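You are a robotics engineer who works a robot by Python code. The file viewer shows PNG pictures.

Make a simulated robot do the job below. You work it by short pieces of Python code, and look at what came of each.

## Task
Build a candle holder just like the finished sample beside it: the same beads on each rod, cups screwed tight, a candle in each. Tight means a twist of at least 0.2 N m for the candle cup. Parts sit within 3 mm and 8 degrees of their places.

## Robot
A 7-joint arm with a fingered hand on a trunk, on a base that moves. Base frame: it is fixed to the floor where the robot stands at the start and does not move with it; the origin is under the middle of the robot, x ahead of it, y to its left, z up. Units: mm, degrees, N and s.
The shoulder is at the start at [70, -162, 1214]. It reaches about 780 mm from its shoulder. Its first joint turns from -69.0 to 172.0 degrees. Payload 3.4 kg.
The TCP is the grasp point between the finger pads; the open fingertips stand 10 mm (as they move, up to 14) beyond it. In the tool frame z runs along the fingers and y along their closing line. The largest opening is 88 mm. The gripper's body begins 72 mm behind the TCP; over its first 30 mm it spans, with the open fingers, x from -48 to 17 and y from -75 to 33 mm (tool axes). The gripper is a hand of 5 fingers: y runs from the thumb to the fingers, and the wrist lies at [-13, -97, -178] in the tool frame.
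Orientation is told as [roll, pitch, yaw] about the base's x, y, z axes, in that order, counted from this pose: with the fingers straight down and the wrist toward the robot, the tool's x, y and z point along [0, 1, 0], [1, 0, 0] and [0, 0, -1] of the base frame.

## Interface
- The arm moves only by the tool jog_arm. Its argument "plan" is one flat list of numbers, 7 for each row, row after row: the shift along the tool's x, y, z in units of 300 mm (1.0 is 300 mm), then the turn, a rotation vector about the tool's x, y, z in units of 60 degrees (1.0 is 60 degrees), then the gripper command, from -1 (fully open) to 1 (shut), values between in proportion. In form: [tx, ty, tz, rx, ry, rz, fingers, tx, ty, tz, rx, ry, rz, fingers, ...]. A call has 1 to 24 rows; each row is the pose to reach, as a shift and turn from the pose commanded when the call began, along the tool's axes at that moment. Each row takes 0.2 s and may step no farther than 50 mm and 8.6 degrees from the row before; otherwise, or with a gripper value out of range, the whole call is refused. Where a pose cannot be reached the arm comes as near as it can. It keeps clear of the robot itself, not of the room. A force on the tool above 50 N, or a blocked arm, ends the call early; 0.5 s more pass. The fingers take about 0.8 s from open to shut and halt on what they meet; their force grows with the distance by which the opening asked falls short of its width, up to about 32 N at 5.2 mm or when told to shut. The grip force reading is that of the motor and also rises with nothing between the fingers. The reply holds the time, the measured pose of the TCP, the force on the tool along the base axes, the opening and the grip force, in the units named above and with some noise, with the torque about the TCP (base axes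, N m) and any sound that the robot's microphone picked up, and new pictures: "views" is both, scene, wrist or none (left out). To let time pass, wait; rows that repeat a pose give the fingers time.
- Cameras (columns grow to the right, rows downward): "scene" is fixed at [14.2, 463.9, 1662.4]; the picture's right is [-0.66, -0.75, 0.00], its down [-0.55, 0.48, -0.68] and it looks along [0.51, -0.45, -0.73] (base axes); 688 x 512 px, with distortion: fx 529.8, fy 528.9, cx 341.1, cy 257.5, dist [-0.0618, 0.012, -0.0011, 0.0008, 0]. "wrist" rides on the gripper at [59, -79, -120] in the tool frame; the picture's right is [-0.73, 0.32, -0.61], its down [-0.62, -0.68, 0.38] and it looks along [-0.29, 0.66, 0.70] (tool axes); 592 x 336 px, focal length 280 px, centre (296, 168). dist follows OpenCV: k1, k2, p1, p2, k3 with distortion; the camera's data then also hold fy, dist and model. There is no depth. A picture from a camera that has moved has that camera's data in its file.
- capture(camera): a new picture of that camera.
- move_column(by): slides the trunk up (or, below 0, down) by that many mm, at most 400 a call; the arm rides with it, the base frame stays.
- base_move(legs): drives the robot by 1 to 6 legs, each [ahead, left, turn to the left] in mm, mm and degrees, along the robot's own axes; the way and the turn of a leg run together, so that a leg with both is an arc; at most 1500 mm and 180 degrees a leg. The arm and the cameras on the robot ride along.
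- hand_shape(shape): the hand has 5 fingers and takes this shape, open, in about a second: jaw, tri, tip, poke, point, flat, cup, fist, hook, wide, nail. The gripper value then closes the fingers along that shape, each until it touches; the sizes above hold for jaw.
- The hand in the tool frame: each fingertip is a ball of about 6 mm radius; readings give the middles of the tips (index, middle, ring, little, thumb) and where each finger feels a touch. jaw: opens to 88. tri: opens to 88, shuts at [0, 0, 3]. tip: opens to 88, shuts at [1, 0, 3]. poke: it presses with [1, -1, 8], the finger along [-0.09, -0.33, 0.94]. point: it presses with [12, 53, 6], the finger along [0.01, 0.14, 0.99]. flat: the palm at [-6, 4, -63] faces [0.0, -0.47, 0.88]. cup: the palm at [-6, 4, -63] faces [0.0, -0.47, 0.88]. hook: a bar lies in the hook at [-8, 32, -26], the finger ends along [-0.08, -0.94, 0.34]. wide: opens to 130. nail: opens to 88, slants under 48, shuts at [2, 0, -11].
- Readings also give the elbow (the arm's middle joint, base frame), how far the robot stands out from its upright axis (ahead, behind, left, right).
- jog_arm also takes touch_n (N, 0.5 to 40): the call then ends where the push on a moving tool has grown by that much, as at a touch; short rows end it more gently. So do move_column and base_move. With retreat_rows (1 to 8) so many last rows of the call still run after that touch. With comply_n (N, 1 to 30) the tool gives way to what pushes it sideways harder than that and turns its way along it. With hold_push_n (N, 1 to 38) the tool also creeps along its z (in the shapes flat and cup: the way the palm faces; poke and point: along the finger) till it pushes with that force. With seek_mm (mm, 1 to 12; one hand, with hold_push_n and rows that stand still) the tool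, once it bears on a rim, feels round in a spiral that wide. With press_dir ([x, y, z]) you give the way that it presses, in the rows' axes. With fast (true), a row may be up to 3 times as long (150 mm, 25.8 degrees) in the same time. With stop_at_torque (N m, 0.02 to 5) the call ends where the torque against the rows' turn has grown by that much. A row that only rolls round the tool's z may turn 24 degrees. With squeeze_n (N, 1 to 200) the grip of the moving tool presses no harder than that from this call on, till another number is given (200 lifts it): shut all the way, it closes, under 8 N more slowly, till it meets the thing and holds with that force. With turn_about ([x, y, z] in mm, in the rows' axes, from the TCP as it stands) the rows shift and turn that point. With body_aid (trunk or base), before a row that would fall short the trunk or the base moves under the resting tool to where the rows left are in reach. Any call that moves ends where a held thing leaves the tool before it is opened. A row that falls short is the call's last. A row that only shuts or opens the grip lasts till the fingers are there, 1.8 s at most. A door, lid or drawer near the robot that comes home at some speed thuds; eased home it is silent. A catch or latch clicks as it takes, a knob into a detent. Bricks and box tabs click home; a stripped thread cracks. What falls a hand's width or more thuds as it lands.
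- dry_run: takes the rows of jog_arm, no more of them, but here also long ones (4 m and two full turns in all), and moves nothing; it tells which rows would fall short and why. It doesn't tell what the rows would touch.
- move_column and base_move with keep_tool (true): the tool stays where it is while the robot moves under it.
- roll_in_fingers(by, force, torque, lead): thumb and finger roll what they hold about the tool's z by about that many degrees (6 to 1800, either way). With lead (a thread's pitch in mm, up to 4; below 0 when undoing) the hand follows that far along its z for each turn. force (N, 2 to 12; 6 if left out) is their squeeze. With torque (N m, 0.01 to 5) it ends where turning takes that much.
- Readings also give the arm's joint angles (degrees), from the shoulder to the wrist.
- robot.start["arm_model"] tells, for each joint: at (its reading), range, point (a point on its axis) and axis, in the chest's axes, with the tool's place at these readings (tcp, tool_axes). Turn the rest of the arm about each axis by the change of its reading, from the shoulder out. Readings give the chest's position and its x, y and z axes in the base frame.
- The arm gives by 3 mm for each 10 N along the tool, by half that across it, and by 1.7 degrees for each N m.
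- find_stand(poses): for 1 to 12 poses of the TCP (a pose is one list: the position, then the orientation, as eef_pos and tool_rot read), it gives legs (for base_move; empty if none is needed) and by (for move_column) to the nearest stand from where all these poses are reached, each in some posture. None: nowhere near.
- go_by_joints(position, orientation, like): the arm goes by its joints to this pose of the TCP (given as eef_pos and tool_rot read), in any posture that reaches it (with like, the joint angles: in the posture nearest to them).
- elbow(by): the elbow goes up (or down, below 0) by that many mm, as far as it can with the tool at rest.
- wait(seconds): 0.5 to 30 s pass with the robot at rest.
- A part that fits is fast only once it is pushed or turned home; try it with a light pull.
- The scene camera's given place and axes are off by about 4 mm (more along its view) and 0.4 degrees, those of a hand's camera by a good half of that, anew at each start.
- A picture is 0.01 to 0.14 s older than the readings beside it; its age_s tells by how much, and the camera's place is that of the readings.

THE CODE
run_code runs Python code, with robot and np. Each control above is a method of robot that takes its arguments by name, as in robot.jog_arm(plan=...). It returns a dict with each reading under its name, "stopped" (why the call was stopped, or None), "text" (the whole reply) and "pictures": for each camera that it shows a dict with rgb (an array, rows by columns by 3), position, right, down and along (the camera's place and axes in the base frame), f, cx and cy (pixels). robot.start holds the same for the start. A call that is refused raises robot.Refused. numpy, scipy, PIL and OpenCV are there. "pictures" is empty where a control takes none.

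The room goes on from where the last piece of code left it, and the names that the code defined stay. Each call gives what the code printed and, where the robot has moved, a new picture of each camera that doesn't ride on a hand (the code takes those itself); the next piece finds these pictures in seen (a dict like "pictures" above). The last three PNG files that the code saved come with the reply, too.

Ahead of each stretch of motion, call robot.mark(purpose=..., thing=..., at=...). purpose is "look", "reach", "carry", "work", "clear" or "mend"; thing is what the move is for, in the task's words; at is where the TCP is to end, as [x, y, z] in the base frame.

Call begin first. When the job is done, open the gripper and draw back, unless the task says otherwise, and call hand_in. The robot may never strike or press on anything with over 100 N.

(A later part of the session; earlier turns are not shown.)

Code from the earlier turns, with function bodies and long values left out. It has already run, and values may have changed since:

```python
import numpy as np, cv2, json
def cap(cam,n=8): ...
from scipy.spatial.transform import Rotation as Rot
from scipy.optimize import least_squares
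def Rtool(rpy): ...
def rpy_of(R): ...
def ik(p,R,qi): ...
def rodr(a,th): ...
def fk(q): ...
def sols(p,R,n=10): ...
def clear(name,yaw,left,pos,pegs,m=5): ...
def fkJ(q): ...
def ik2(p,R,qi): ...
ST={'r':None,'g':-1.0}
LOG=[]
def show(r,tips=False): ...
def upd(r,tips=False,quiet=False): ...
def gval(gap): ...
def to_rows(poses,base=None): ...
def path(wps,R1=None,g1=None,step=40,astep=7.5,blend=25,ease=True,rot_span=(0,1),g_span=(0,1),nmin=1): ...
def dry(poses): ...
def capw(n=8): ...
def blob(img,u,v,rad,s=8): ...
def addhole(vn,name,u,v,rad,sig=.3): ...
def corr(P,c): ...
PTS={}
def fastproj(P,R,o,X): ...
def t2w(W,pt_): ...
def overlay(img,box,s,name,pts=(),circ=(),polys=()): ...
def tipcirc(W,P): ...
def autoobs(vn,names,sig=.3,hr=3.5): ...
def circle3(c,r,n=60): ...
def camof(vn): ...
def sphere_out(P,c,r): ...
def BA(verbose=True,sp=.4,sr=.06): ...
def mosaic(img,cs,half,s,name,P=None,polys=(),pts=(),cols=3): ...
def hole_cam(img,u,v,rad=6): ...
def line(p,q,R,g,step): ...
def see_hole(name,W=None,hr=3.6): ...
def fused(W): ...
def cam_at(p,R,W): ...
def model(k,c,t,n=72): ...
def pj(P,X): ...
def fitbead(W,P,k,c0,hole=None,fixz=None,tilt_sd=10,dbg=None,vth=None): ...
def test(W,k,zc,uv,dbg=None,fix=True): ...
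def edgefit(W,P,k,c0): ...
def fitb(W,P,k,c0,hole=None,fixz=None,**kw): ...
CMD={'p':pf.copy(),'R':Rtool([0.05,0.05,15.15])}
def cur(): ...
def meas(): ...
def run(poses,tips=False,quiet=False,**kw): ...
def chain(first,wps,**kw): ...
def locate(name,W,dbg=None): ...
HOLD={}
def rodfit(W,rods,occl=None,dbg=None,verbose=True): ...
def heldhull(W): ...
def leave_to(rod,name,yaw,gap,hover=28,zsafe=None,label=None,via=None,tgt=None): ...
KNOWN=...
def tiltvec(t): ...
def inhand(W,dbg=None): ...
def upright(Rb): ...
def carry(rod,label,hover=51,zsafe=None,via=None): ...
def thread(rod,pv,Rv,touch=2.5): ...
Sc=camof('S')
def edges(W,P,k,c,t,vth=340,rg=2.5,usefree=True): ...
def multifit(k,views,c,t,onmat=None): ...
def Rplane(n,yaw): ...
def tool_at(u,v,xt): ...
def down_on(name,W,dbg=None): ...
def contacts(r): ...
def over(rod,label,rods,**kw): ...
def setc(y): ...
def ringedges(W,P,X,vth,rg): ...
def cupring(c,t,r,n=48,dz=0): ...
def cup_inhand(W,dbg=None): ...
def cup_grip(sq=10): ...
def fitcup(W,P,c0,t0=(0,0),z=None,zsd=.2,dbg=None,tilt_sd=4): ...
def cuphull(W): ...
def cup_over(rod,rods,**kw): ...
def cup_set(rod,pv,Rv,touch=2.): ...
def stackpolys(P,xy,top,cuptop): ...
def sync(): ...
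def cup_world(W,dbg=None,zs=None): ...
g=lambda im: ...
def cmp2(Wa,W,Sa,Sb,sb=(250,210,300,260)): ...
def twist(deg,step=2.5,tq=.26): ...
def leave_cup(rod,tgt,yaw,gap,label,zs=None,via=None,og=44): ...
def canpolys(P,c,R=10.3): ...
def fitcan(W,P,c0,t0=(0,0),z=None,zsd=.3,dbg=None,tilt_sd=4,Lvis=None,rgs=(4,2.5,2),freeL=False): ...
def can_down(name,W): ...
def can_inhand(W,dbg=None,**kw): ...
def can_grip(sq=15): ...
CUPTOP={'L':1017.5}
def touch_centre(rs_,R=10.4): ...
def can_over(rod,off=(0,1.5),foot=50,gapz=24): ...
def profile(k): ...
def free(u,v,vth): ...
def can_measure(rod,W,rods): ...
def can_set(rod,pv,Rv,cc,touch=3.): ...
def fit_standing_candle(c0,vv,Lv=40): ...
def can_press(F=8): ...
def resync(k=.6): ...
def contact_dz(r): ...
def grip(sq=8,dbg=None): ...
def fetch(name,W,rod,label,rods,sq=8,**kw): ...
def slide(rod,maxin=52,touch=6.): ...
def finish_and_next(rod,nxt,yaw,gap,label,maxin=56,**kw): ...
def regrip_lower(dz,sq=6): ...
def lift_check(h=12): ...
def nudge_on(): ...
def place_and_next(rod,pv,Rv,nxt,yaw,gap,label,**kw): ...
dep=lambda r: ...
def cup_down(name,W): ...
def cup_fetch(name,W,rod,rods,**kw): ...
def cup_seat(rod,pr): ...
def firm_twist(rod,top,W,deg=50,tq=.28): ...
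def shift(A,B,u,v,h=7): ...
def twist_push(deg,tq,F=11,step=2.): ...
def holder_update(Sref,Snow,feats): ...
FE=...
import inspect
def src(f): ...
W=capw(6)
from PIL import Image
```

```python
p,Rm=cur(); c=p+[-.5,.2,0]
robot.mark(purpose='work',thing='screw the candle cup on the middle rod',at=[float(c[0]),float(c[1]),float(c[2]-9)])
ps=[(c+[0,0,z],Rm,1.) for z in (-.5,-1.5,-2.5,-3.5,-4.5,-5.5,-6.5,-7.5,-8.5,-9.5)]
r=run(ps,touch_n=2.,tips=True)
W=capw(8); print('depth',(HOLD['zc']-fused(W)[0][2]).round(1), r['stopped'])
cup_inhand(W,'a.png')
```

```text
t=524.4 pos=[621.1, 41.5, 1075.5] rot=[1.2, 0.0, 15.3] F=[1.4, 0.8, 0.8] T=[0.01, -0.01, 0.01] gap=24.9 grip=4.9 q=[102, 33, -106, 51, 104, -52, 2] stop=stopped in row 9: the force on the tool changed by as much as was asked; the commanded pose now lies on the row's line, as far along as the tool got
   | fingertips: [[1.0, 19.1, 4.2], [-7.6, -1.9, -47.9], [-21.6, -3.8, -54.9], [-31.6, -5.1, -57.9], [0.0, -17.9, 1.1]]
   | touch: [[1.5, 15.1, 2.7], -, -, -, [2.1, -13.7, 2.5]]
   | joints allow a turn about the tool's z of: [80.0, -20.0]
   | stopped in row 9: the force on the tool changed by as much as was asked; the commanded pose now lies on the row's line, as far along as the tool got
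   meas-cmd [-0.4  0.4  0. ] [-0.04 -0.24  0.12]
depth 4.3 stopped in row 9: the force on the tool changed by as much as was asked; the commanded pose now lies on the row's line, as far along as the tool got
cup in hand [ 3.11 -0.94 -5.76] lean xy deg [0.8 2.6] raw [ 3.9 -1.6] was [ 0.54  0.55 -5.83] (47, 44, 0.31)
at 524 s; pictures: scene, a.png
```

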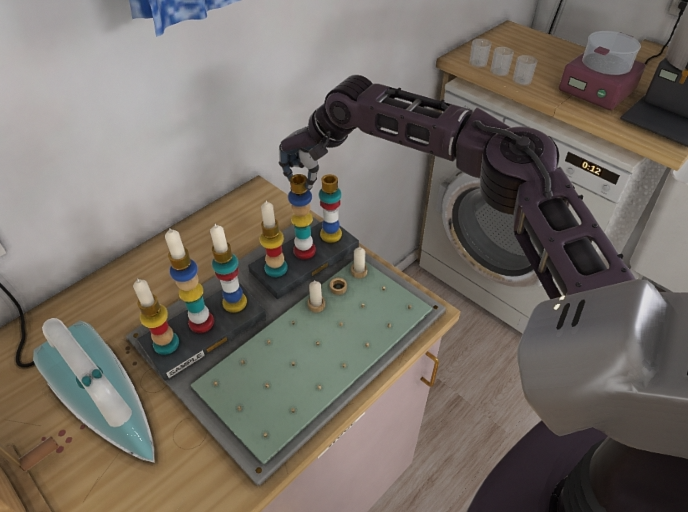

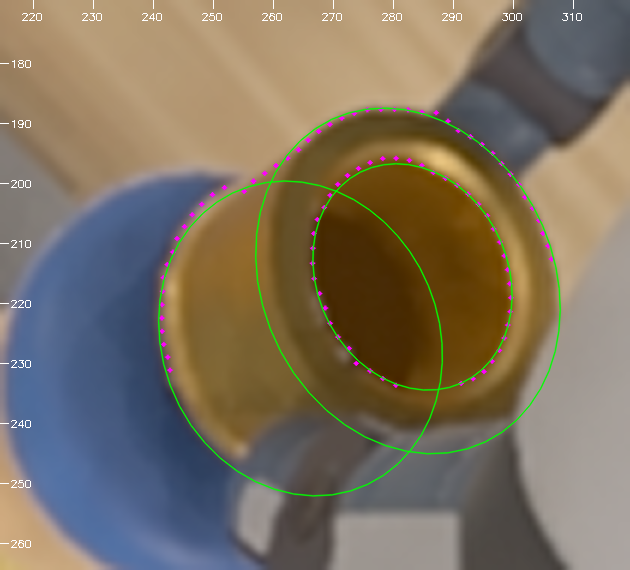

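```python
p,Rm=cur(); c=p+[.6,.4,0]
ps=[(c+[0,0,z],Rm,1.) for z in (0,-.8,-1.6,-2.4,-3.2,-4,-4.8)]
r=run(ps,touch_n=2.5,tips=True)
W=capw(8); print('depth',(HOLD['zc']-fused(W)[0][2]).round(1), r['stopped'])
cup_inhand(W,'a.png'); pf,Rf=fused(W); print('cup top',(pf+Rf@HOLD['ct']).round(1))
```

```text
t=526.0 pos=[621.3, 41.5, 1075.3] rot=[1.2, 0.0, 15.3] F=[1.1, -1.5, 1.4] T=[0.0, -0.01, 0.0] gap=23.9 grip=4.7 q=[102, 33, -106, 51, 104, -52, 2] stop=stopped in row 6: the force on the tool changed by as much as was asked; the commanded pose now lies on the row's line, as far along as the tool got
   | fingertips: [[1.0, 19.1, 4.2], [-7.6, -1.9, -47.9], [-21.6, -3.8, -54.9], [-31.6, -5.1, -57.9], [-0.2, -19.1, 2.2]]
   | touch: [[1.9, 15.3, 2.9], -, -, -, [1.5, -14.3, 2.2]]
   | joints allow a turn about the tool's z of: [80.0, -20.0]
   | stopped in row 6: the force on the tool changed by as much as was asked; the commanded pose now lies on the row's line, as far along as the tool got
   meas-cmd [-0.2  0.4 -0.2] [-0.04 -0.24  0.12]
depth 4.5 stopped in row 6: the force on the tool changed by as much as was asked; the commanded pose now lies on the row's line, as far along as the tool got
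cup in hand [ 3.05 -1.03 -5.74] lean xy deg [0.9 2.2] raw [ 4. -2.] was [ 0.54  0.55 -5.83] (48, 47, 0.29)
cup top [ 619.8   43.9 1081.6]
at 526 s; pictures: scene, a.png
```

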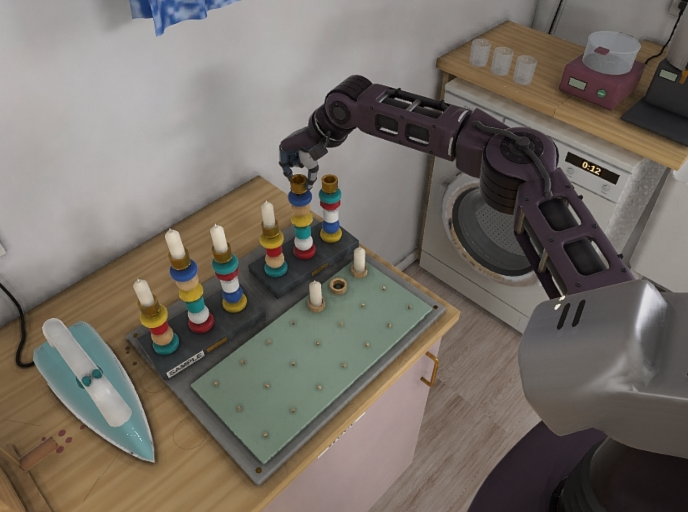

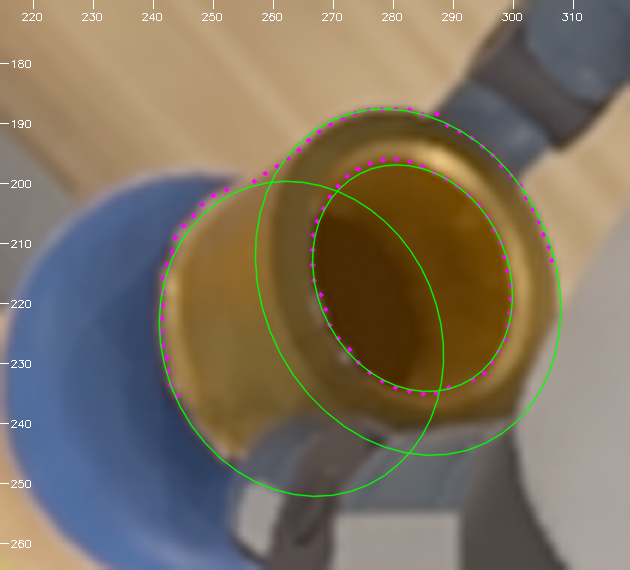

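```python
idx=[i for i,l in enumerate(LOG) if 'fingers rolled' in l['text']]
print(idx,len(LOG))
for l in LOG[idx[0]-8:idx[0]+8]:
    extra=[x for x in l['text'].split('\n') if x.split(':')[0] not in KNOWN and not x.startswith('joints allow')]
    print(l['time'],l['eef_pos'],l['tool_rot'],l['wrist_force'],l['ft_torque'],l['finger_gap'],l['grip_force'],l['shape'],[e[:110] for e in extra])
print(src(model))
S=cap('scene',12)
u,v=pj(Sc,np.array([619.5,43.2,1060]))[0].astype(int)
A=overlay(g(S['img']),(u-45,v-35,u+55,v+45),10,'a.png')
```

```text
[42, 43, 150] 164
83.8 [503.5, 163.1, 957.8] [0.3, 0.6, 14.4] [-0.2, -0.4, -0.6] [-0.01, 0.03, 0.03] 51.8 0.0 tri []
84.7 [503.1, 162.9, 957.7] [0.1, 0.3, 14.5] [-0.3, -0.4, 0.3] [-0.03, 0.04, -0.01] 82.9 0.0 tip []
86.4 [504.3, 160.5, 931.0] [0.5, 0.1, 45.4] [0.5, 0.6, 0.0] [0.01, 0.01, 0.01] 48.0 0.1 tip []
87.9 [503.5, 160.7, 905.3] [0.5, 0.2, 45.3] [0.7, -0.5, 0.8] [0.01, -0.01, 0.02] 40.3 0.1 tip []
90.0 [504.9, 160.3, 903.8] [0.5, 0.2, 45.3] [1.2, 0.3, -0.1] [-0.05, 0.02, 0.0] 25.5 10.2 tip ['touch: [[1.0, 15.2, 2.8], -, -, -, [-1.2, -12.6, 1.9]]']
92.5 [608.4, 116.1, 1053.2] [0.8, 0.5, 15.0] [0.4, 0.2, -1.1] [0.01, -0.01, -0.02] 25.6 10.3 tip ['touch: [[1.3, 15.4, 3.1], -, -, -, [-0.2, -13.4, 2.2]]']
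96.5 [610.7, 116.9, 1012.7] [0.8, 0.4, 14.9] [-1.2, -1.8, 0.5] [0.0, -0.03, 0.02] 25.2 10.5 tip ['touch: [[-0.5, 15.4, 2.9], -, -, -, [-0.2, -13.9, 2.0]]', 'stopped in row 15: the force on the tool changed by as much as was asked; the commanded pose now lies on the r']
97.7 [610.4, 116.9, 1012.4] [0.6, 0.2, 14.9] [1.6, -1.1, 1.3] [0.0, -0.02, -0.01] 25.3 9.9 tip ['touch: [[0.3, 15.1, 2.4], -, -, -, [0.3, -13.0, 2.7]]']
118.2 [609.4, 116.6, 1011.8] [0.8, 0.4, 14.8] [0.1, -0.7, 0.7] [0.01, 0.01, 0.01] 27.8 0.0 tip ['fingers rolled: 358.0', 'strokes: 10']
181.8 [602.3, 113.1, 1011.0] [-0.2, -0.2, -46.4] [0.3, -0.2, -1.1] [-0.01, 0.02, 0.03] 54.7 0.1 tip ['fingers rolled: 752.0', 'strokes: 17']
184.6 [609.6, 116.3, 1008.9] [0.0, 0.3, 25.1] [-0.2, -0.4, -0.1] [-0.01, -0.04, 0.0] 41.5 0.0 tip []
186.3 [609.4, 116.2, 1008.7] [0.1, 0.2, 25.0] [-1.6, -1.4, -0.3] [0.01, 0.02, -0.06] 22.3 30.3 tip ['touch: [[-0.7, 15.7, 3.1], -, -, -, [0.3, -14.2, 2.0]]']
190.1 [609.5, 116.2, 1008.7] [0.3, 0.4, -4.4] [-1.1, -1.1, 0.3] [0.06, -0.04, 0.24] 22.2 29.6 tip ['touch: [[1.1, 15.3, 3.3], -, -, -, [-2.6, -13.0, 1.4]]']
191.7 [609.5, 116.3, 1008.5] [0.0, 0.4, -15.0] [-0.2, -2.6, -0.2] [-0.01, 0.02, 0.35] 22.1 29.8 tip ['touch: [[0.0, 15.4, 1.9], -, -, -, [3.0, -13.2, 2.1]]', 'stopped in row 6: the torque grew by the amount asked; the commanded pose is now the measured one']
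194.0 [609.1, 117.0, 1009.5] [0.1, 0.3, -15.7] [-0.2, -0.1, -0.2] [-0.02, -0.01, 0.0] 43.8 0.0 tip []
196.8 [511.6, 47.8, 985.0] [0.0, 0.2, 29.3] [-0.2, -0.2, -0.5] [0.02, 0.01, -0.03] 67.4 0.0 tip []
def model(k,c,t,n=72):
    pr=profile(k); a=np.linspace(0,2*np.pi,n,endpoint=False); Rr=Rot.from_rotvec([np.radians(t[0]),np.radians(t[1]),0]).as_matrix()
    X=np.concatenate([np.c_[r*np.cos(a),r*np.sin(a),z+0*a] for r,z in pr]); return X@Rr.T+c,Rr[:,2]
at 526 s; pictures: a.png
```

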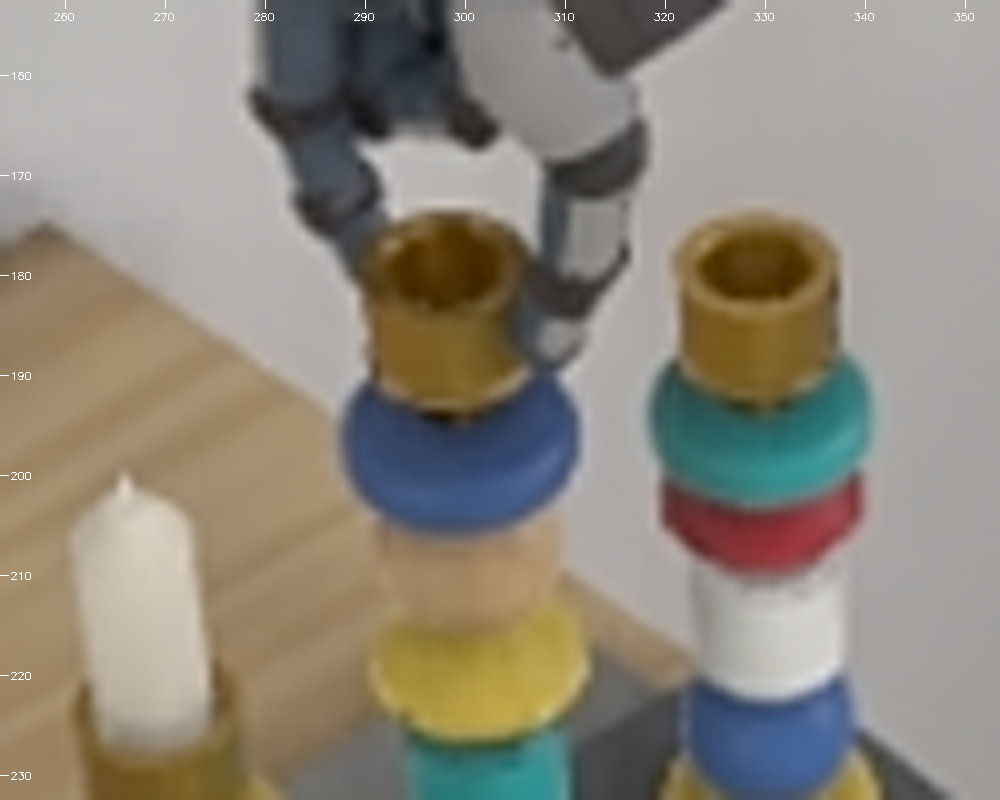

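```python
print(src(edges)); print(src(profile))
def fitz(S,k,c0,rg=(2,1.5,1.2),mask=None):
    x=np.array(c0,float)
    for r_ in rg:
        E,N=edges(S,Sc,k,x,(0,0),600,r_,False)
        if mask is not None:
            m=mask(E,N); E,N=E[m],N[m]
        def f(y):
            e=((pj(Sc,model(k,y,(0,0))[0])@N.T).max(0)-(E*N).sum(1))/.4
            a=np.array(Sc['along'])[:2]; a=a/np.linalg.norm(a)
            return np.r_[np.sign(e)*np.sqrt(np.log1p(e*e)),((y[:2]-c0[:2])@a)/.1]
        x=least_squares(f,x).x
    return x,E
pts=[];polys=[]
for rod,z in (('M',1081),('R',1043.5)):
    c,E=fitz(S,'cup',np.r_[PTS[f'rod{rod}t'][:2],z]); print(rod,c.round(1),len(E),'over tip',(c[2]-PTS[f'rod{rod}t'][2]).round(1)); pts+=list(E)
    polys+=[pj(Sc,circle3(c,15.5)),pj(Sc,circle3(c,10.2)),pj(Sc,circle3(c-[0,0,21],15.4))]
overlay(g(S['img']),(u-25,v-25,u+45,v+25),14,'a.png',pts=pts,polys=polys);
```

```text
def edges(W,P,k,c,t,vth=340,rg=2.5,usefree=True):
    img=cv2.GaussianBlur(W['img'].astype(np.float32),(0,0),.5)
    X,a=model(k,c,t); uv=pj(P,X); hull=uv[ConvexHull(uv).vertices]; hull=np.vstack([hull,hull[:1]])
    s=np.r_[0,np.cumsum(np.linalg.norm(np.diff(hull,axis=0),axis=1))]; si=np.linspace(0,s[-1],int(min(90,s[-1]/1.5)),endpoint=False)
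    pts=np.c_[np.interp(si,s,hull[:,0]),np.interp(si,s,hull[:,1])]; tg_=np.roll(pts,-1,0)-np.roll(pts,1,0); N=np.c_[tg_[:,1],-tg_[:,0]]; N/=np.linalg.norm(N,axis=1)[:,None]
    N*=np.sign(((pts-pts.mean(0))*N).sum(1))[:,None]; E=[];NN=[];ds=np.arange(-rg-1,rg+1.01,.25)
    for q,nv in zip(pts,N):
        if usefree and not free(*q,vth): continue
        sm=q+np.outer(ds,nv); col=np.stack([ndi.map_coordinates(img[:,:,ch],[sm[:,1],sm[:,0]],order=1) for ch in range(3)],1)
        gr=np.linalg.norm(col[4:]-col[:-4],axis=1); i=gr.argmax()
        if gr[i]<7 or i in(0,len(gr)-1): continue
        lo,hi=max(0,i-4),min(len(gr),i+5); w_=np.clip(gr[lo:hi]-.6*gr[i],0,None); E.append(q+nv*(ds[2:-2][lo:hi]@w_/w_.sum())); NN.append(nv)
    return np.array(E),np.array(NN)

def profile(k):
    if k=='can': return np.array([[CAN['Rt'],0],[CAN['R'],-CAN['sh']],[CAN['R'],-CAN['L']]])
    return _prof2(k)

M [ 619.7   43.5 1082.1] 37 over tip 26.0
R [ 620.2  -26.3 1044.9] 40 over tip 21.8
at 526 s; pictures: a.png
```

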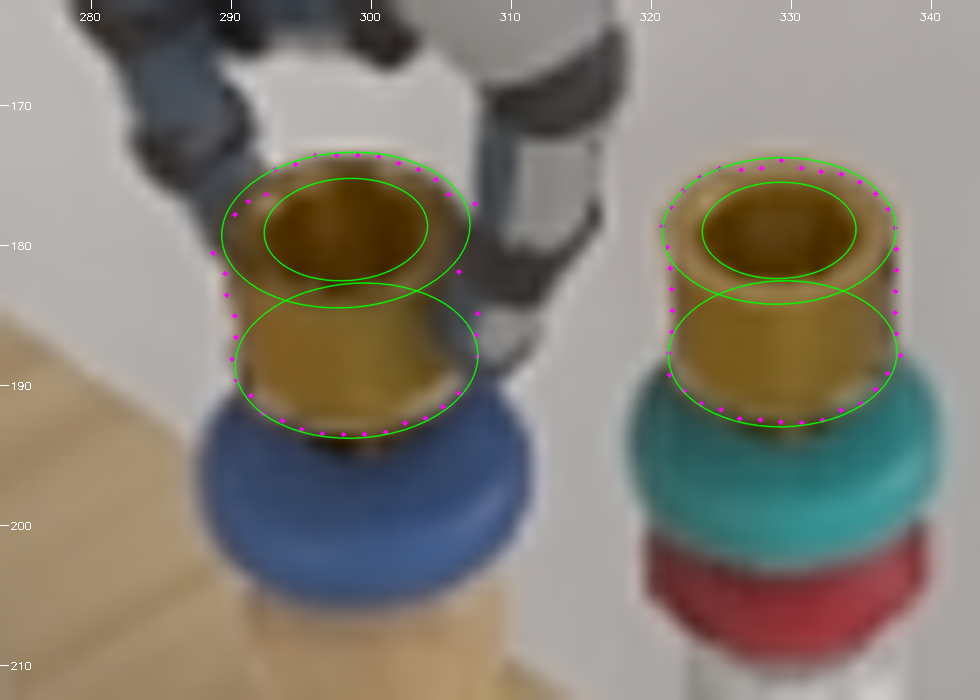

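```python
pf,Rf=fused(W); p,Rm=cur()
ctr=np.array([619.7,43.7,0])
R1=Rtool([0,0,15])
tgt=p+np.r_[(ctr-pf)[:2]-(R1@np.array([.4,.4,0]))[:2],0]; tgt[2]=p[2]-2.8
print(p,pf,tgt)
robot.mark(purpose='work',thing='screw the candle cup on the middle rod',at=[float(x) for x in tgt])
r=run([(p,Rm,gval(36)),(p,Rm,gval(36)),((p+tgt)/2,R1,gval(36)),(tgt,R1,gval(36))],tips=True)
W=capw(8); pf,Rf=fused(W)
c,t,q=fitcup(W,cam_at(pf,Rf,W),np.r_[619.7,43.7,1081.5],dbg='a.png'); print(c.round(1),t.round(1),q,'in tool',(Rf.T@(c-pf)).round(1))
```

```text
[ 621.54253173   41.1362024  1075.5       ] [ 621.56022458   41.3929235  1075.77691503] [ 619.39946444   42.95338096 1072.7       ]
t=527.7 pos=[618.5, 44.2, 1073.3] rot=[-0.1, 0.1, 15.0] F=[-0.6, -1.3, -0.6] T=[-0.01, 0.05, -0.04] gap=36.3 grip=0.0 q=[102, 33, -108, 54, 102, -51, 5] stop=None
   | fingertips: [[-0.3, 24.0, 3.0], [-7.3, -2.9, -40.0], [-20.3, -5.8, -46.5], [-31.3, -7.3, -51.6], [0.0, -24.0, 1.3]]
   | joints allow a turn about the tool's z of: [80.0, -30.0]
   meas-cmd [-0.9  1.2  0.6] [-0.12  0.07  0.  ]
[ 619.5   44.2 1081.3] [-0.8 -3.5] (50, 37, 0.38) in tool [ 0.1  1.5 -8.2]
at 528 s; pictures: scene, a.png
```

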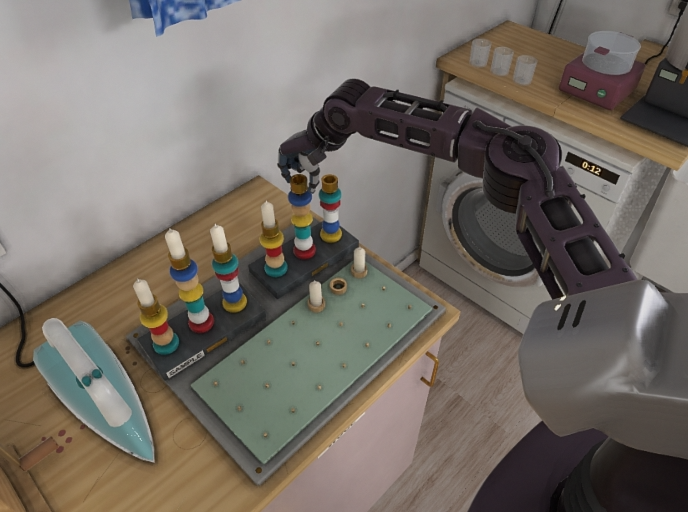

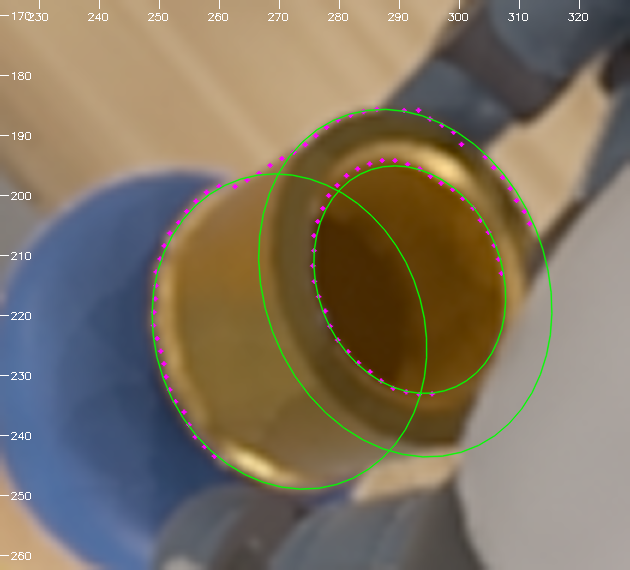

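```python
r=robot.roll_in_fingers(by=1260,force=7,torque=0.06,lead=1.0); upd(r,True); sync()
W=capw(8); pf,Rf=fused(W)
c,t,q=fitcup(W,cam_at(pf,Rf,W),np.r_[619.7,43.7,1078],dbg='a.png'); print(c.round(1),t.round(1),q,'in tool',(Rf.T@(c-pf)).round(1))
S=cap('scene',12)
for rod,z in (('M',1079),('R',1044)):
    c,E=fitz(S,'cup',np.r_[PTS[f'rod{rod}t'][:2],z]); print(rod,c.round(1),len(E),'over tip',(c[2]-PTS[f'rod{rod}t'][2]).round(1))
overlay(g(S['img']),(u-25,v-25,u+45,v+25),14,'b.png');
```

```text
t=574.0 pos=[617.9, 43.8, 1070.5] rot=[-0.1, 0.1, 15.0] F=[0.3, -0.5, -0.2] T=[-0.04, 0.01, -0.01] gap=36.0 grip=0.1 q=[102, 34, -108, 54, 101, -50, 5] stop=the twist at the wrist rose to the torque asked for
   | mean force: [0.48, 0.16, 0.1]
   | fingertips: [[-0.4, 25.5, 2.7], [-7.7, -1.8, -40.5], [-21.5, -5.3, -47.6], [-31.4, -5.0, -53.8], [0.6, -21.6, 2.0]]
   | fingers rolled: 908.0
   | strokes: 22
   | stopped: the twist at the wrist rose to the torque asked for
[ 620.8   44.6 1077.9] [-0.8 -3.5] (47, 38, 0.37) in tool [-0.3  2.8 -7.1]
M [ 619.6   43.4 1079.2] 41 over tip 23.1
R [ 620.2  -26.3 1044.9] 40 over tip 21.8
at 574 s; pictures: scene, a.png, b.png
```

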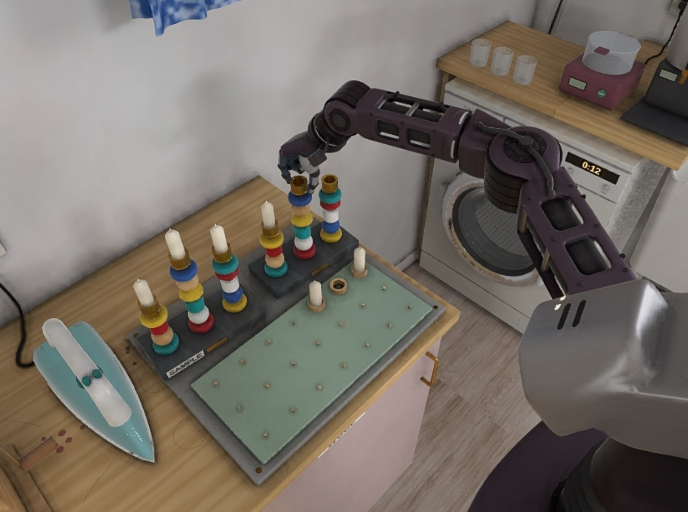

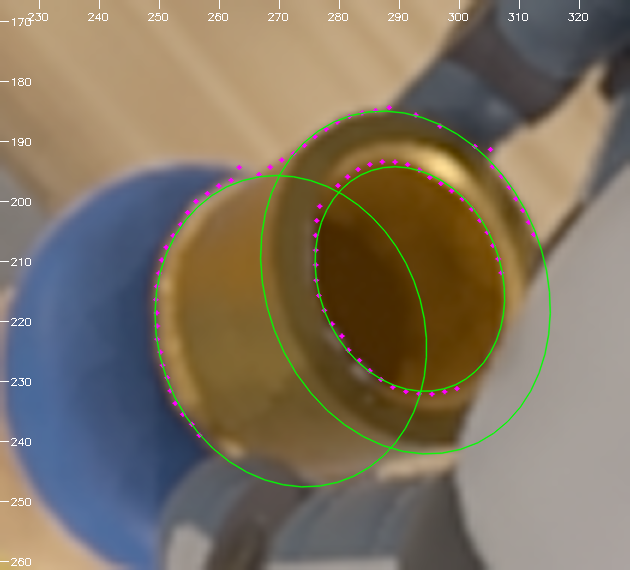

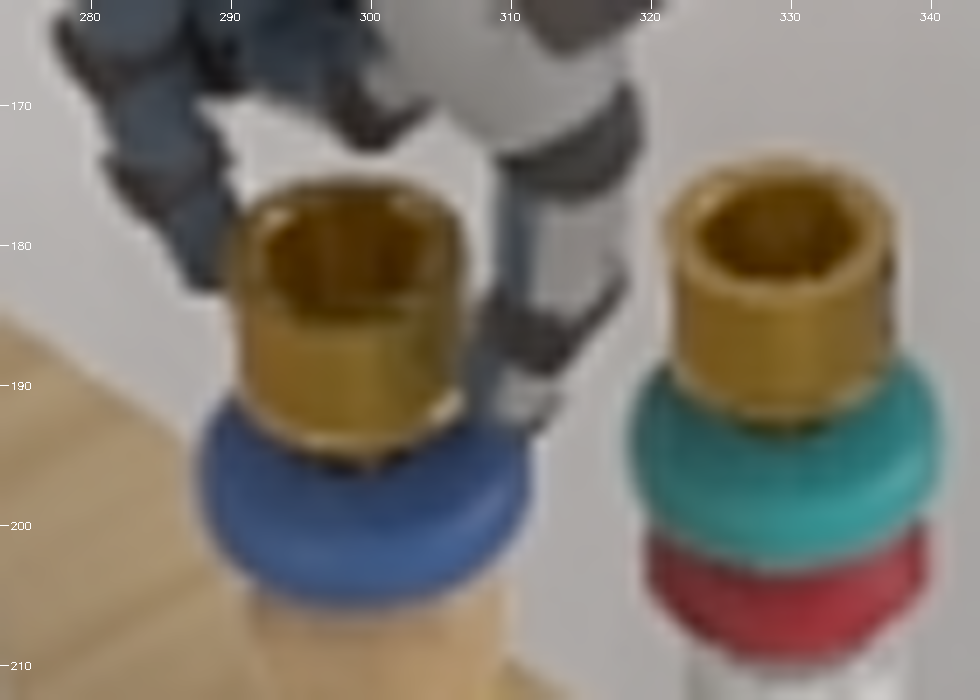

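```python
CUPTOP['M']=1078.5; CUPTOP['R']=1044.2
p,Rm=cur(); ST['g']=gval(36)
R1=Rtool([0,0,20]); cM=np.array([619.9,44.0])
robot.mark(purpose='reach',thing='the candle cup on the middle rod, for the final twist',at=[619.9,44.0,1069.5])
r=run(path([p+[1,0,10],np.r_[cM,1094]],R1,gval(60),step=12,blend=5,g_span=(0,1)),tips=True)
if r['stopped'] is None:
    r=robot.hand_shape(shape='tri'); upd(r,True); ST['g']=-1.
    r=run(path([np.r_[cM,1069.5]],R1,gval(44),step=7,nmin=6,g_span=(0,.9)),touch_n=3,tips=True)
    W=capw(8); pf,Rf=fused(W)
    c,t,q=fitcup(W,cam_at(pf,Rf,W),np.r_[cM,1078.7],dbg='a.png'); print(c.round(1),t.round(1),q,'in tool',(Rf.T@(c-pf)).round(1))
```

```text
t=574.9 pos=[619.2, 43.6, 1095.0] rot=[0.4, -0.2, 19.8] F=[0.1, 0.0, -0.6] T=[0.0, 0.0, -0.01] gap=58.5 grip=0.1 q=[102, 33, -103, 50, 105, -55, -5] stop=None
   | fingertips: [[0.0, 35.8, 2.8], [-7.2, -1.9, -39.0], [-21.4, -6.5, -45.6], [-29.5, -7.1, -51.0], [-0.2, -36.8, 1.8]]
   | joints allow a turn about the tool's z of: [80.0, -20.0]
   meas-cmd [-0.7 -0.4  1. ] [ 0.44 -0.05 -0.2 ]
t=575.8 pos=[619.3, 43.6, 1094.7] rot=[0.4, -0.2, 19.7] F=[0.8, 0.6, 0.2] T=[0.03, 0.0, -0.03] gap=79.9 grip=0.1 q=[102, 33, -104, 50, 105, -54, -5] stop=None
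   | fingertips: [[7.2, 49.0, 2.3], [-7.1, 43.9, 3.4], [-21.4, -6.5, -45.6], [-29.5, -7.1, -51.0], [1.1, -50.3, 0.1]]
t=577.5 pos=[621.0, 43.6, 1070.0] rot=[0.2, -0.3, 19.7] F=[-0.5, -0.2, -0.5] T=[0.01, -0.02, 0.02] gap=42.2 grip=0.1 q=[100, 33, -103, 50, 104, -52, -4] stop=None
   | fingertips: [[6.4, 26.7, 3.0], [-8.0, 26.8, 2.9], [-20.4, -5.7, -47.9], [-29.9, -6.5, -52.5], [0.3, -28.5, 2.7]]
   | joints allow a turn about the tool's z of: [80.0, -20.0]
   meas-cmd [ 1.1 -0.4  0.5] [ 0.29 -0.21 -0.3 ]
[ 620.    43.5 1078.6] [-0.8 -4.5] (64, 38, 0.37) in tool [ 0.5 -1.2 -8.5]
at 578 s; pictures: scene, a.png
```

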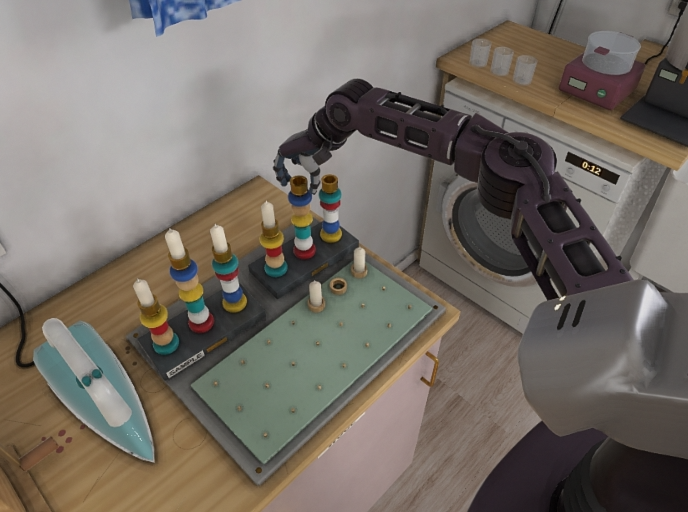

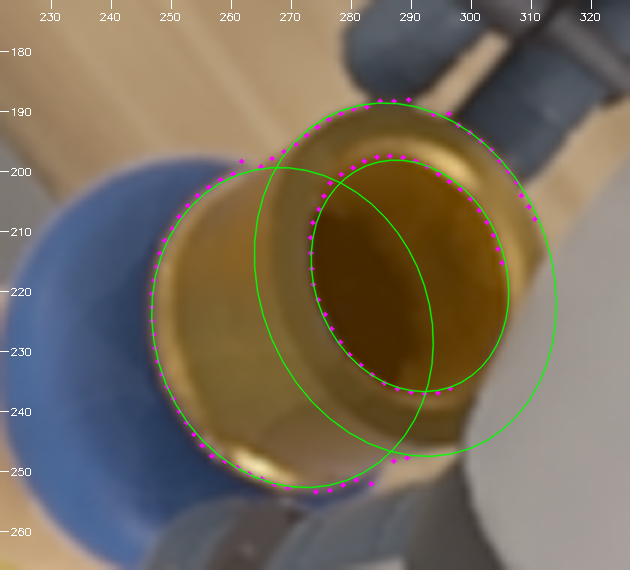

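```python
p,Rm=cur(); tp=p+Rm@np.array([.5,-1.1,0])
robot.mark(purpose='work',thing='tighten the candle cup on the middle rod',at=[float(x) for x in tp])
r=run([(tp,Rm,gval(36)),(tp,Rm,gval(32)),(tp,Rm,1.),(tp,Rm,1.),(tp,Rm,1.),(tp,Rm,1.)],squeeze_n=28,tips=True)
print(r['text'])
```

```text
t=579.6 pos=[617.9, 43.9, 1069.0] rot=[-0.2, 0.1, 19.7] F=[-2.1, 1.5, -0.5] T=[0.02, -0.01, -0.01] gap=21.8 grip=27.8 q=[100, 33, -104, 51, 103, -52, -4] stop=None
   | mean force: [-0.75, 0.35, 0.14]
   | fingertips: [[8.5, 17.8, 2.7], [-7.8, 18.0, 3.2], [-20.9, -5.0, -54.4], [-29.8, -5.8, -57.2], [0.7, -15.8, 2.9]]
   | touch: [[7.0, 15.2, 3.3], [-7.9, 15.1, 3.4], -, -, [0.2, -12.8, 2.0]]
   | joints allow a turn about the tool's z of: [80.0, -20.0]
   meas-cmd [-0.8 -0.2 -0.5] [-0.22  0.03 -0.3 ]
time: 579.6
eef_pos: [617.9, 43.9, 1069.0]
tool_rot: [-0.2, 0.1, 19.7]
wrist_force: [-2.1, 1.5, -0.5]
mean force: [-0.75, 0.35, 0.14]
ft_torque: [0.02, -0.01, -0.01]
finger_gap: 21.8
grip_force: 27.8
shape: tri
fingertips: [[8.5, 17.8, 2.7], [-7.8, 18.0, 3.2], [-20.9, -5.0, -54.4], [-29.8, -5.8, -57.2], [0.7, -15.8, 2.9]]
touch: [[7.0, 15.2, 3.3], [-7.9, 15.1, 3.4], -, -, [0.2, -12.8, 2.0]]
joint angles: [100.0, 33.1, -103.7, 51.1, 103.4, -52.0, -3.5]
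elbow: [272.3, -47.8, 1248.8]
joints allow a turn about the tool's z of: [80.0, -20.0]
trunk travel left (down, up): [-693.0, 247.0]
robot x, y, heading: [-67.9, 259.2, -0.1]
stands out: [739.0, 261.0, 261.0, 374.0]
chest position: [-67.4, 258.6, 1206.1]
chest axes: [[1.0, 0.0002, -0.001], [-0.0002, 1.0, 0.0015], [0.001, -0.0015, 1.0]]
at 580 s; pictures: scene
```

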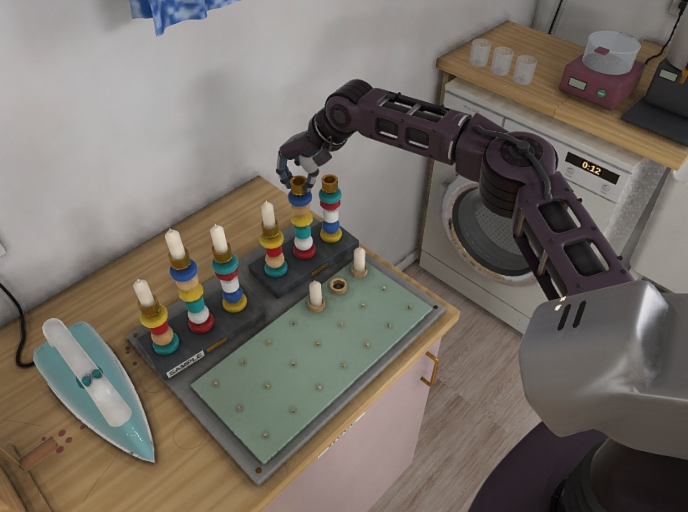

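```python
Sb=cap('scene',10)
r=twist(25,tq=.27)
S=cap('scene',10)
print([np.round(shift(Sb['img'],S['img'],u_,v_),2) for (u_,v_,z_) in FE])
```

```text
t=582.4 pos=[619.8, 44.8, 1069.9] rot=[0.3, -0.1, -4.6] F=[-0.7, 2.9, 0.2] T=[0.02, -0.07, 0.19] gap=19.7 grip=28.2 q=[106, 32, -116, 61, 88, -51, 38] stop=None
   | fingertips: [[8.2, 16.1, 3.0], [-6.7, 18.6, 3.3], [-21.5, -3.9, -55.4], [-31.3, -4.6, -59.1], [-4.7, -14.8, 0.9]]
   | touch: [[5.7, 14.2, 1.9], [-4.5, 15.7, 3.5], -, -, [-3.0, -12.3, 0.3]]
   | joints allow a turn about the tool's z of: [60.0, -50.0]
[array([0. , 0.2, 1. ]), array([0., 0., 1.]), array([0., 0., 1.]), array([-0.2 ,  0.  ,  0.99]), array([0.  , 0.  , 0.99]), array([0., 0., 1.]), array([0., 0., 1.]), array([0., 0., 1.]), array([0., 0., 1.]), array([0., 0., 1.]), array([0., 0., 1.])]
at 582 s; pictures: scene
```

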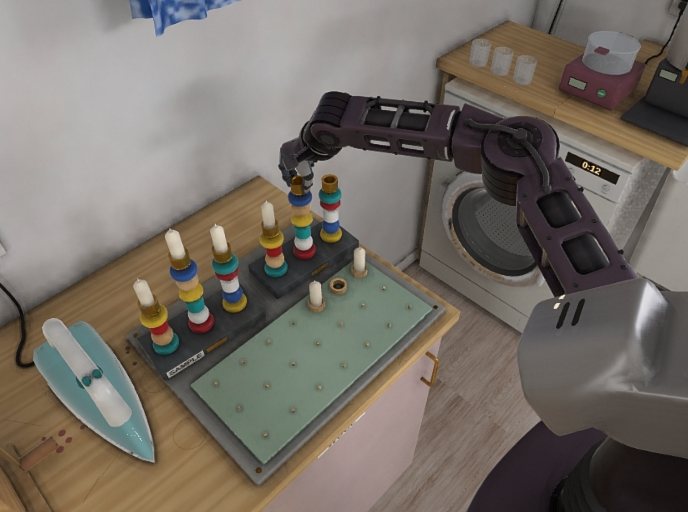

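```python
def twist_d(deg,d,step=2.,tq=.1):
    p,Rm=cur(); n=int(round(deg/step)); d=np.array(d,float)
    ps=[(p+d*(.5*min(1,(i+1)/2)+.5*(i+1)/n),Rm@Rot.from_euler('z',step*(i+1),degrees=True).as_matrix(),1.) for i in range(n)]
    r=robot.jog_arm(plan=to_rows(ps),stop_at_torque=tq); upd(r,True); ST['g']=1.
    if r['stopped'] is None: CMD['R']=ps[-1][1]; CMD['p']=ps[-1][0]
    else: sync()
    return r
r=twist_d(14,[-.3,2.2,0],tq=.12)
S=cap('scene',10)
print([np.round(shift(Sb['img'],S['img'],u_,v_),2) for (u_,v_,z_) in FE])
```

```text
t=584.1 pos=[620.1, 45.3, 1069.9] rot=[0.2, -0.3, -18.4] F=[0.9, -0.4, -0.4] T=[-0.01, -0.06, 0.29] gap=19.9 grip=28.1 q=[109, 28, -122, 61, 85, -55, 57] stop=None
   | fingertips: [[6.7, 16.5, 1.7], [-6.7, 18.6, 3.3], [-21.5, -3.9, -55.4], [-31.3, -4.6, -59.1], [0.0, -14.8, 2.1]]
   | touch: [[5.1, 14.5, 2.3], [-6.4, 15.8, 3.5], -, -, [-1.5, -11.9, 1.7]]
   | joints allow a turn about the tool's z of: [50.0, -60.0]
[array([0. , 0.2, 1. ]), array([0., 0., 1.]), array([0., 0., 1.]), array([0.  , 0.  , 0.92]), array([0.  , 0.  , 0.99]), array([0., 0., 1.]), array([0., 0., 1.]), array([0., 0., 1.]), array([0., 0., 1.]), array([0.  , 0.  , 0.99]), array([0., 0., 1.])]
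at 584 s; pictures: scene
```

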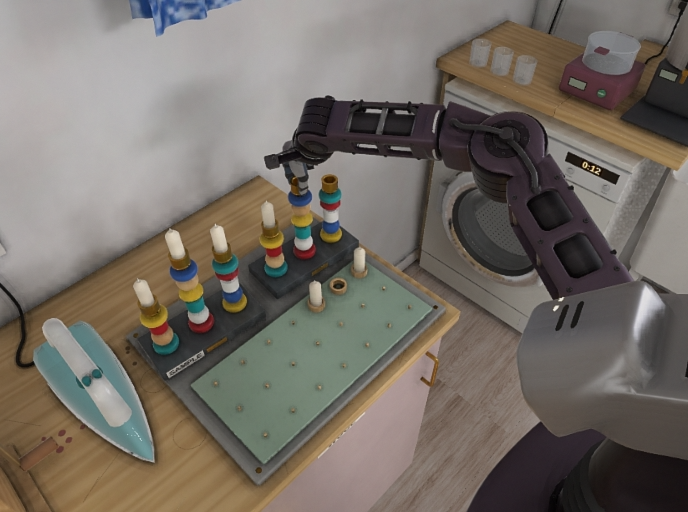

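```python
p,Rm=cur(); cR=np.array([620.1,-26.2]); R1=Rtool([0,0,20])
robot.mark(purpose='clear',thing='the candle cup on the middle rod',at=[float(p[0]),float(p[1]),1098.])
r=run([(p,Rm,gval(46))]*3,squeeze_n=28,tips=True)
print(r['finger_gap'],r['stopped'])
if r['finger_gap']>40:
    robot.mark(purpose='reach',thing='the candle cup on the right rod',at=[620.1,-26.2,1035.5])
    r=run(path([np.r_[p[:2],1102],np.r_[cR,1102],np.r_[cR,1062]],R1,gval(46),step=22,blend=14,rot_span=(.15,.9)),tips=True)
    W=capw(8); pf,Rf=fused(W)
    c,t,q=fitcup(W,cam_at(pf,Rf,W),np.r_[cR,1044.3],dbg='a.png'); print(c.round(1),t.round(1),q,'in tool',(Rf.T@(c-pf)).round(1))
```

```text
t=585.8 pos=[620.1, 45.1, 1070.1] rot=[0.0, 0.0, -18.9] F=[0.4, 0.1, -0.1] T=[0.02, -0.03, 0.0] gap=45.6 grip=0.1 q=[109, 27, -122, 60, 85, -55, 57] stop=None
   | mean force: [0.51, -0.2, 0.13]
   | fingertips: [[6.8, 28.8, 2.4], [-7.3, 29.0, 3.2], [-21.0, -5.4, -47.3], [-32.2, -7.1, -53.1], [-0.2, -29.9, 1.6]]
   | joints allow a turn about the tool's z of: [50.0, -60.0]
   meas-cmd [ 1.7 -1.2  0.6] [-0.  -0.   0.1]
45.6 None
t=588.0 pos=[620.9, -26.4, 1060.9] rot=[-0.1, -0.1, 19.9] F=[0.1, -0.9, 0.5] T=[0.0, 0.04, -0.02] gap=45.6 grip=0.0 q=[96, 35, -98, 39, 109, -56, -20] stop=None
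   | fingertips: [[6.8, 28.8, 2.4], [-7.3, 29.0, 3.2], [-21.0, -5.4, -47.3], [-32.2, -7.1, -53.1], [-0.2, -29.9, 1.6]]
   | joints allow a turn about the tool's z of: [80.0, -10.0]
   meas-cmd [ 0.8 -0.2 -1.1] [-0.06 -0.13 -0.1 ]
[ 619.7  -27.1 1044.1] [-0.5 -4. ] (71, 48, 0.27) in tool [ 0.1 -0.9 17.1]
at 588 s; pictures: scene, a.png
```

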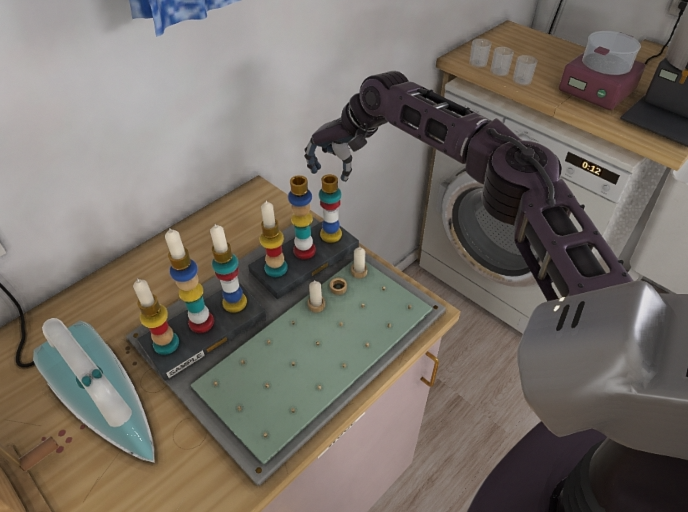

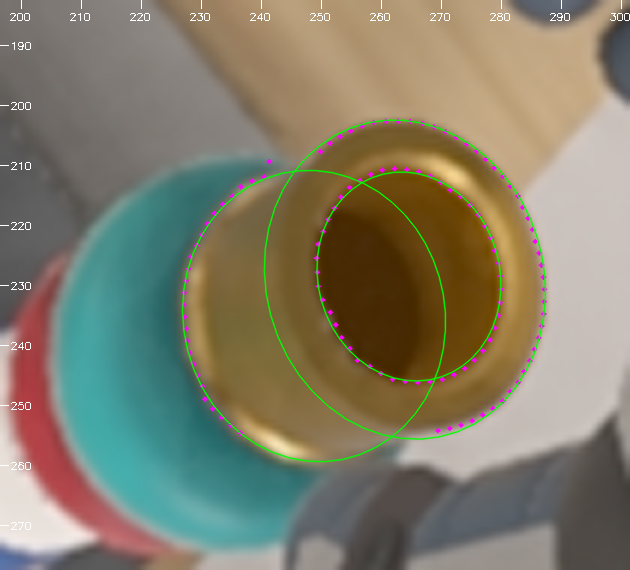

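```python
p,Rm=cur(); tp=np.array([619.4,-26.6,1035.6])
r=run(path([tp],None,gval(38),step=7,nmin=5,g_span=(.4,1)),touch_n=3,tips=True)
if r['stopped'] is None:
    W=capw(8); pf,Rf=fused(W)
    c,t,q=fitcup(W,cam_at(pf,Rf,W),np.r_[cR,1044.3]); ct=Rf.T@(c-pf); print(c.round(1),t.round(1),q,'in tool',ct.round(1))
    p,Rm=cur(); tp=p+Rm@np.r_[np.clip(ct[:2]-[0,.3],-1.5,1.5)*.5,0]
    robot.mark(purpose='work',thing='tighten the candle cup on the right rod',at=[float(x) for x in tp])
    r=run([(tp,Rm,gval(32)),(tp,Rm,1.),(tp,Rm,1.),(tp,Rm,1.),(tp,Rm,1.)],squeeze_n=28,tips=True)
```

```text
t=589.6 pos=[620.6, -27.1, 1034.9] rot=[-0.2, -0.1, 19.8] F=[-0.8, 0.0, 0.6] T=[0.04, 0.0, 0.0] gap=36.8 grip=0.1 q=[95, 35, -102, 39, 112, -52, -21] stop=None
   | fingertips: [[7.0, 25.0, 4.0], [-7.1, 24.6, 3.7], [-21.0, -6.4, -45.8], [-32.2, -7.1, -53.1], [-0.7, -25.9, 2.9]]
   | joints allow a turn about the tool's z of: [80.0, -10.0]
   meas-cmd [ 1.2 -0.5 -0.7] [-0.15 -0.16 -0.2 ]
[ 619.9  -26.8 1044.1] [-0.9 -4.4] (56, 39, 0.44) in tool [ 1.2 -0.4 -9.2]
t=591.5 pos=[620.0, -26.7, 1035.6] rot=[-0.2, -0.1, 19.8] F=[-0.9, -0.4, -0.2] T=[0.0, -0.03, 0.01] gap=20.6 grip=19.5 q=[95, 36, -102, 40, 112, -52, -20] stop=None
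   | mean force: [-1.05, -0.26, 0.12]
   | fingertips: [[8.1, 18.1, 2.5], [-8.4, 17.9, 3.4], [-20.6, -5.7, -52.9], [-29.2, -5.9, -57.6], [0.7, -15.7, 1.6]]
   | touch: [[5.8, 15.1, 3.0], [-6.6, 15.2, 3.1], -, -, [-0.5, -11.8, 1.8]]
   | joints allow a turn about the tool's z of: [90.0, -10.0]
   meas-cmd [ 1.1 -0.5  0. ] [-0.15 -0.16 -0.2 ]
at 592 s; pictures: scene
```

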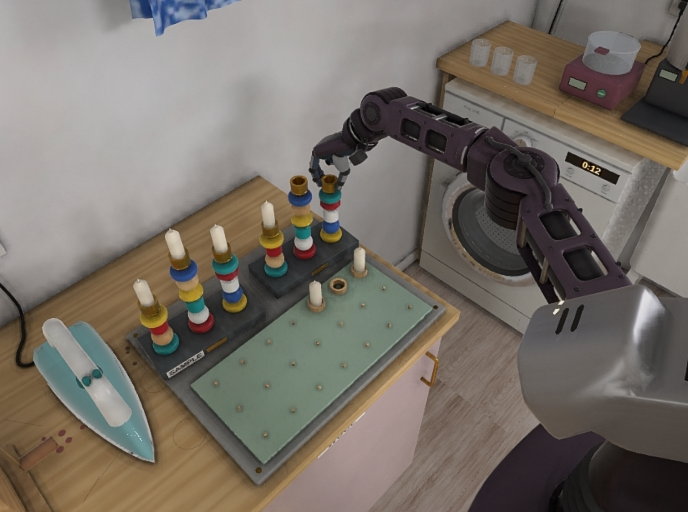

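```python
r=twist_d(15,[-.8,1.3,0],step=1.5,tq=.25)
S=cap('scene',10)
print([np.round(shift(Sb['img'],S['img'],u_,v_),2) for (u_,v_,z_) in FE])
```

```text
t=593.8 pos=[619.9, -23.5, 1034.0] rot=[0.2, -0.1, 5.1] F=[2.1, 0.4, -0.1] T=[0.0, -0.07, 0.19] gap=20.0 grip=28.2 q=[100, 38, -111, 52, 100, -46, 9] stop=None
   | fingertips: [[7.2, 17.5, 2.5], [-6.7, 18.5, 3.1], [-21.2, -3.4, -55.1], [-31.0, -5.5, -58.8], [-4.6, -15.2, 1.5]]
   | touch: [[5.3, 15.2, 3.0], [-6.0, 15.7, 2.7], -, -, [-3.5, -12.2, 1.4]]
   | joints allow a turn about the tool's z of: [70.0, -20.0]
[array([0., 0., 1.]), array([0., 0., 1.]), array([0., 0., 1.]), array([0.  , 0.  , 0.98]), array([-0.2 ,  0.  ,  0.99]), array([0., 0., 1.]), array([0., 0., 1.]), array([0.  , 0.  , 0.99]), array([0., 0., 1.]), array([0.  , 0.  , 0.99]), array([0., 0., 1.])]
at 594 s; pictures: scene
```

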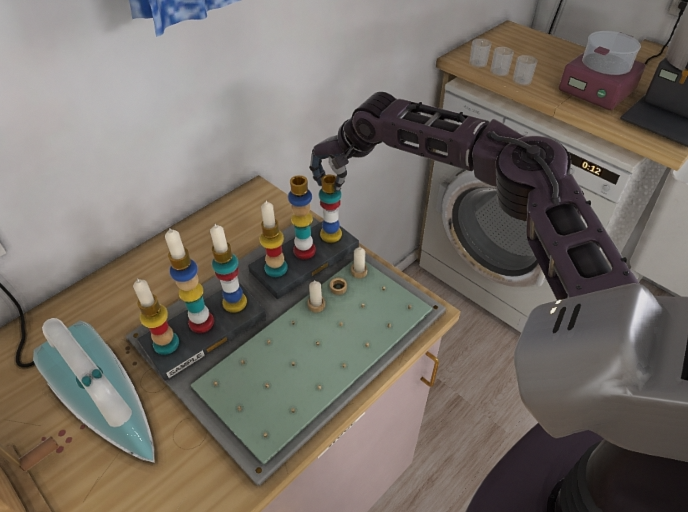

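```python
r=twist_d(12,[1.6,.2,0],step=1.5,tq=.10)
S=cap('scene',10)
print([np.round(shift(Sb['img'],S['img'],u_,v_),2) for (u_,v_,z_) in FE])
```

```text
t=595.0 pos=[620.1, -24.0, 1033.9] rot=[0.3, -0.4, 2.7] F=[0.5, 0.2, -1.0] T=[0.03, -0.02, 0.28] gap=19.9 grip=27.9 q=[100, 38, -112, 53, 98, -46, 14] stop=stopped in row 3: the torque grew by the amount asked; the commanded pose is now the measured one
   | fingertips: [[7.2, 17.5, 2.5], [-6.7, 18.5, 3.1], [-21.2, -3.4, -55.1], [-31.0, -5.5, -58.8], [-3.0, -15.2, 2.4]]
   | touch: [[5.5, 15.3, 3.7], [-6.1, 16.0, 3.2], -, -, [-1.9, -11.7, 1.1]]
   | joints allow a turn about the tool's z of: [70.0, -30.0]
   | stopped in row 3: the torque grew by the amount asked; the commanded pose is now the measured one
[array([0., 0., 1.]), array([0., 0., 1.]), array([0., 0., 1.]), array([0.  , 0.  , 0.98]), array([-0.2 ,  0.  ,  0.99]), array([0., 0., 1.]), array([0., 0., 1.]), array([0.  , 0.  , 0.99]), array([0., 0., 1.]), array([-0.2 ,  0.  ,  0.99]), array([0., 0., 1.])]
at 595 s; pictures: scene
```

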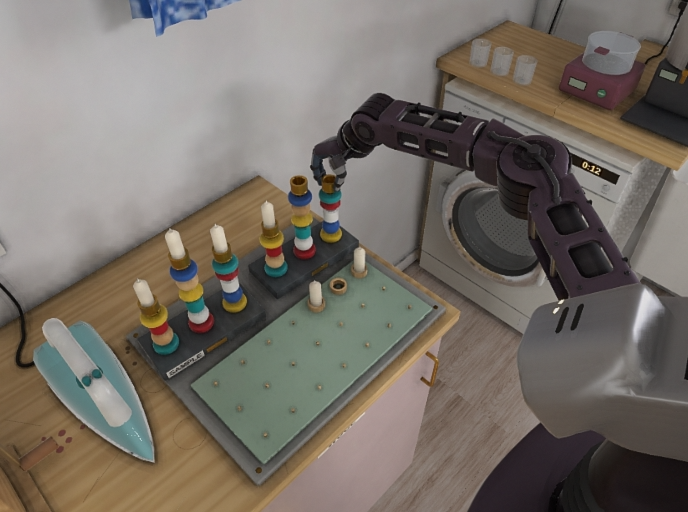

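```python
q=robot.capture(camera='wrist'); print([k for k in q.keys()]); print(q['text'][:600])
```

```text
['stopped', 'text', 'taken', 'pictures']
taken
at 595 s; pictures: none, as the robot has not moved
```

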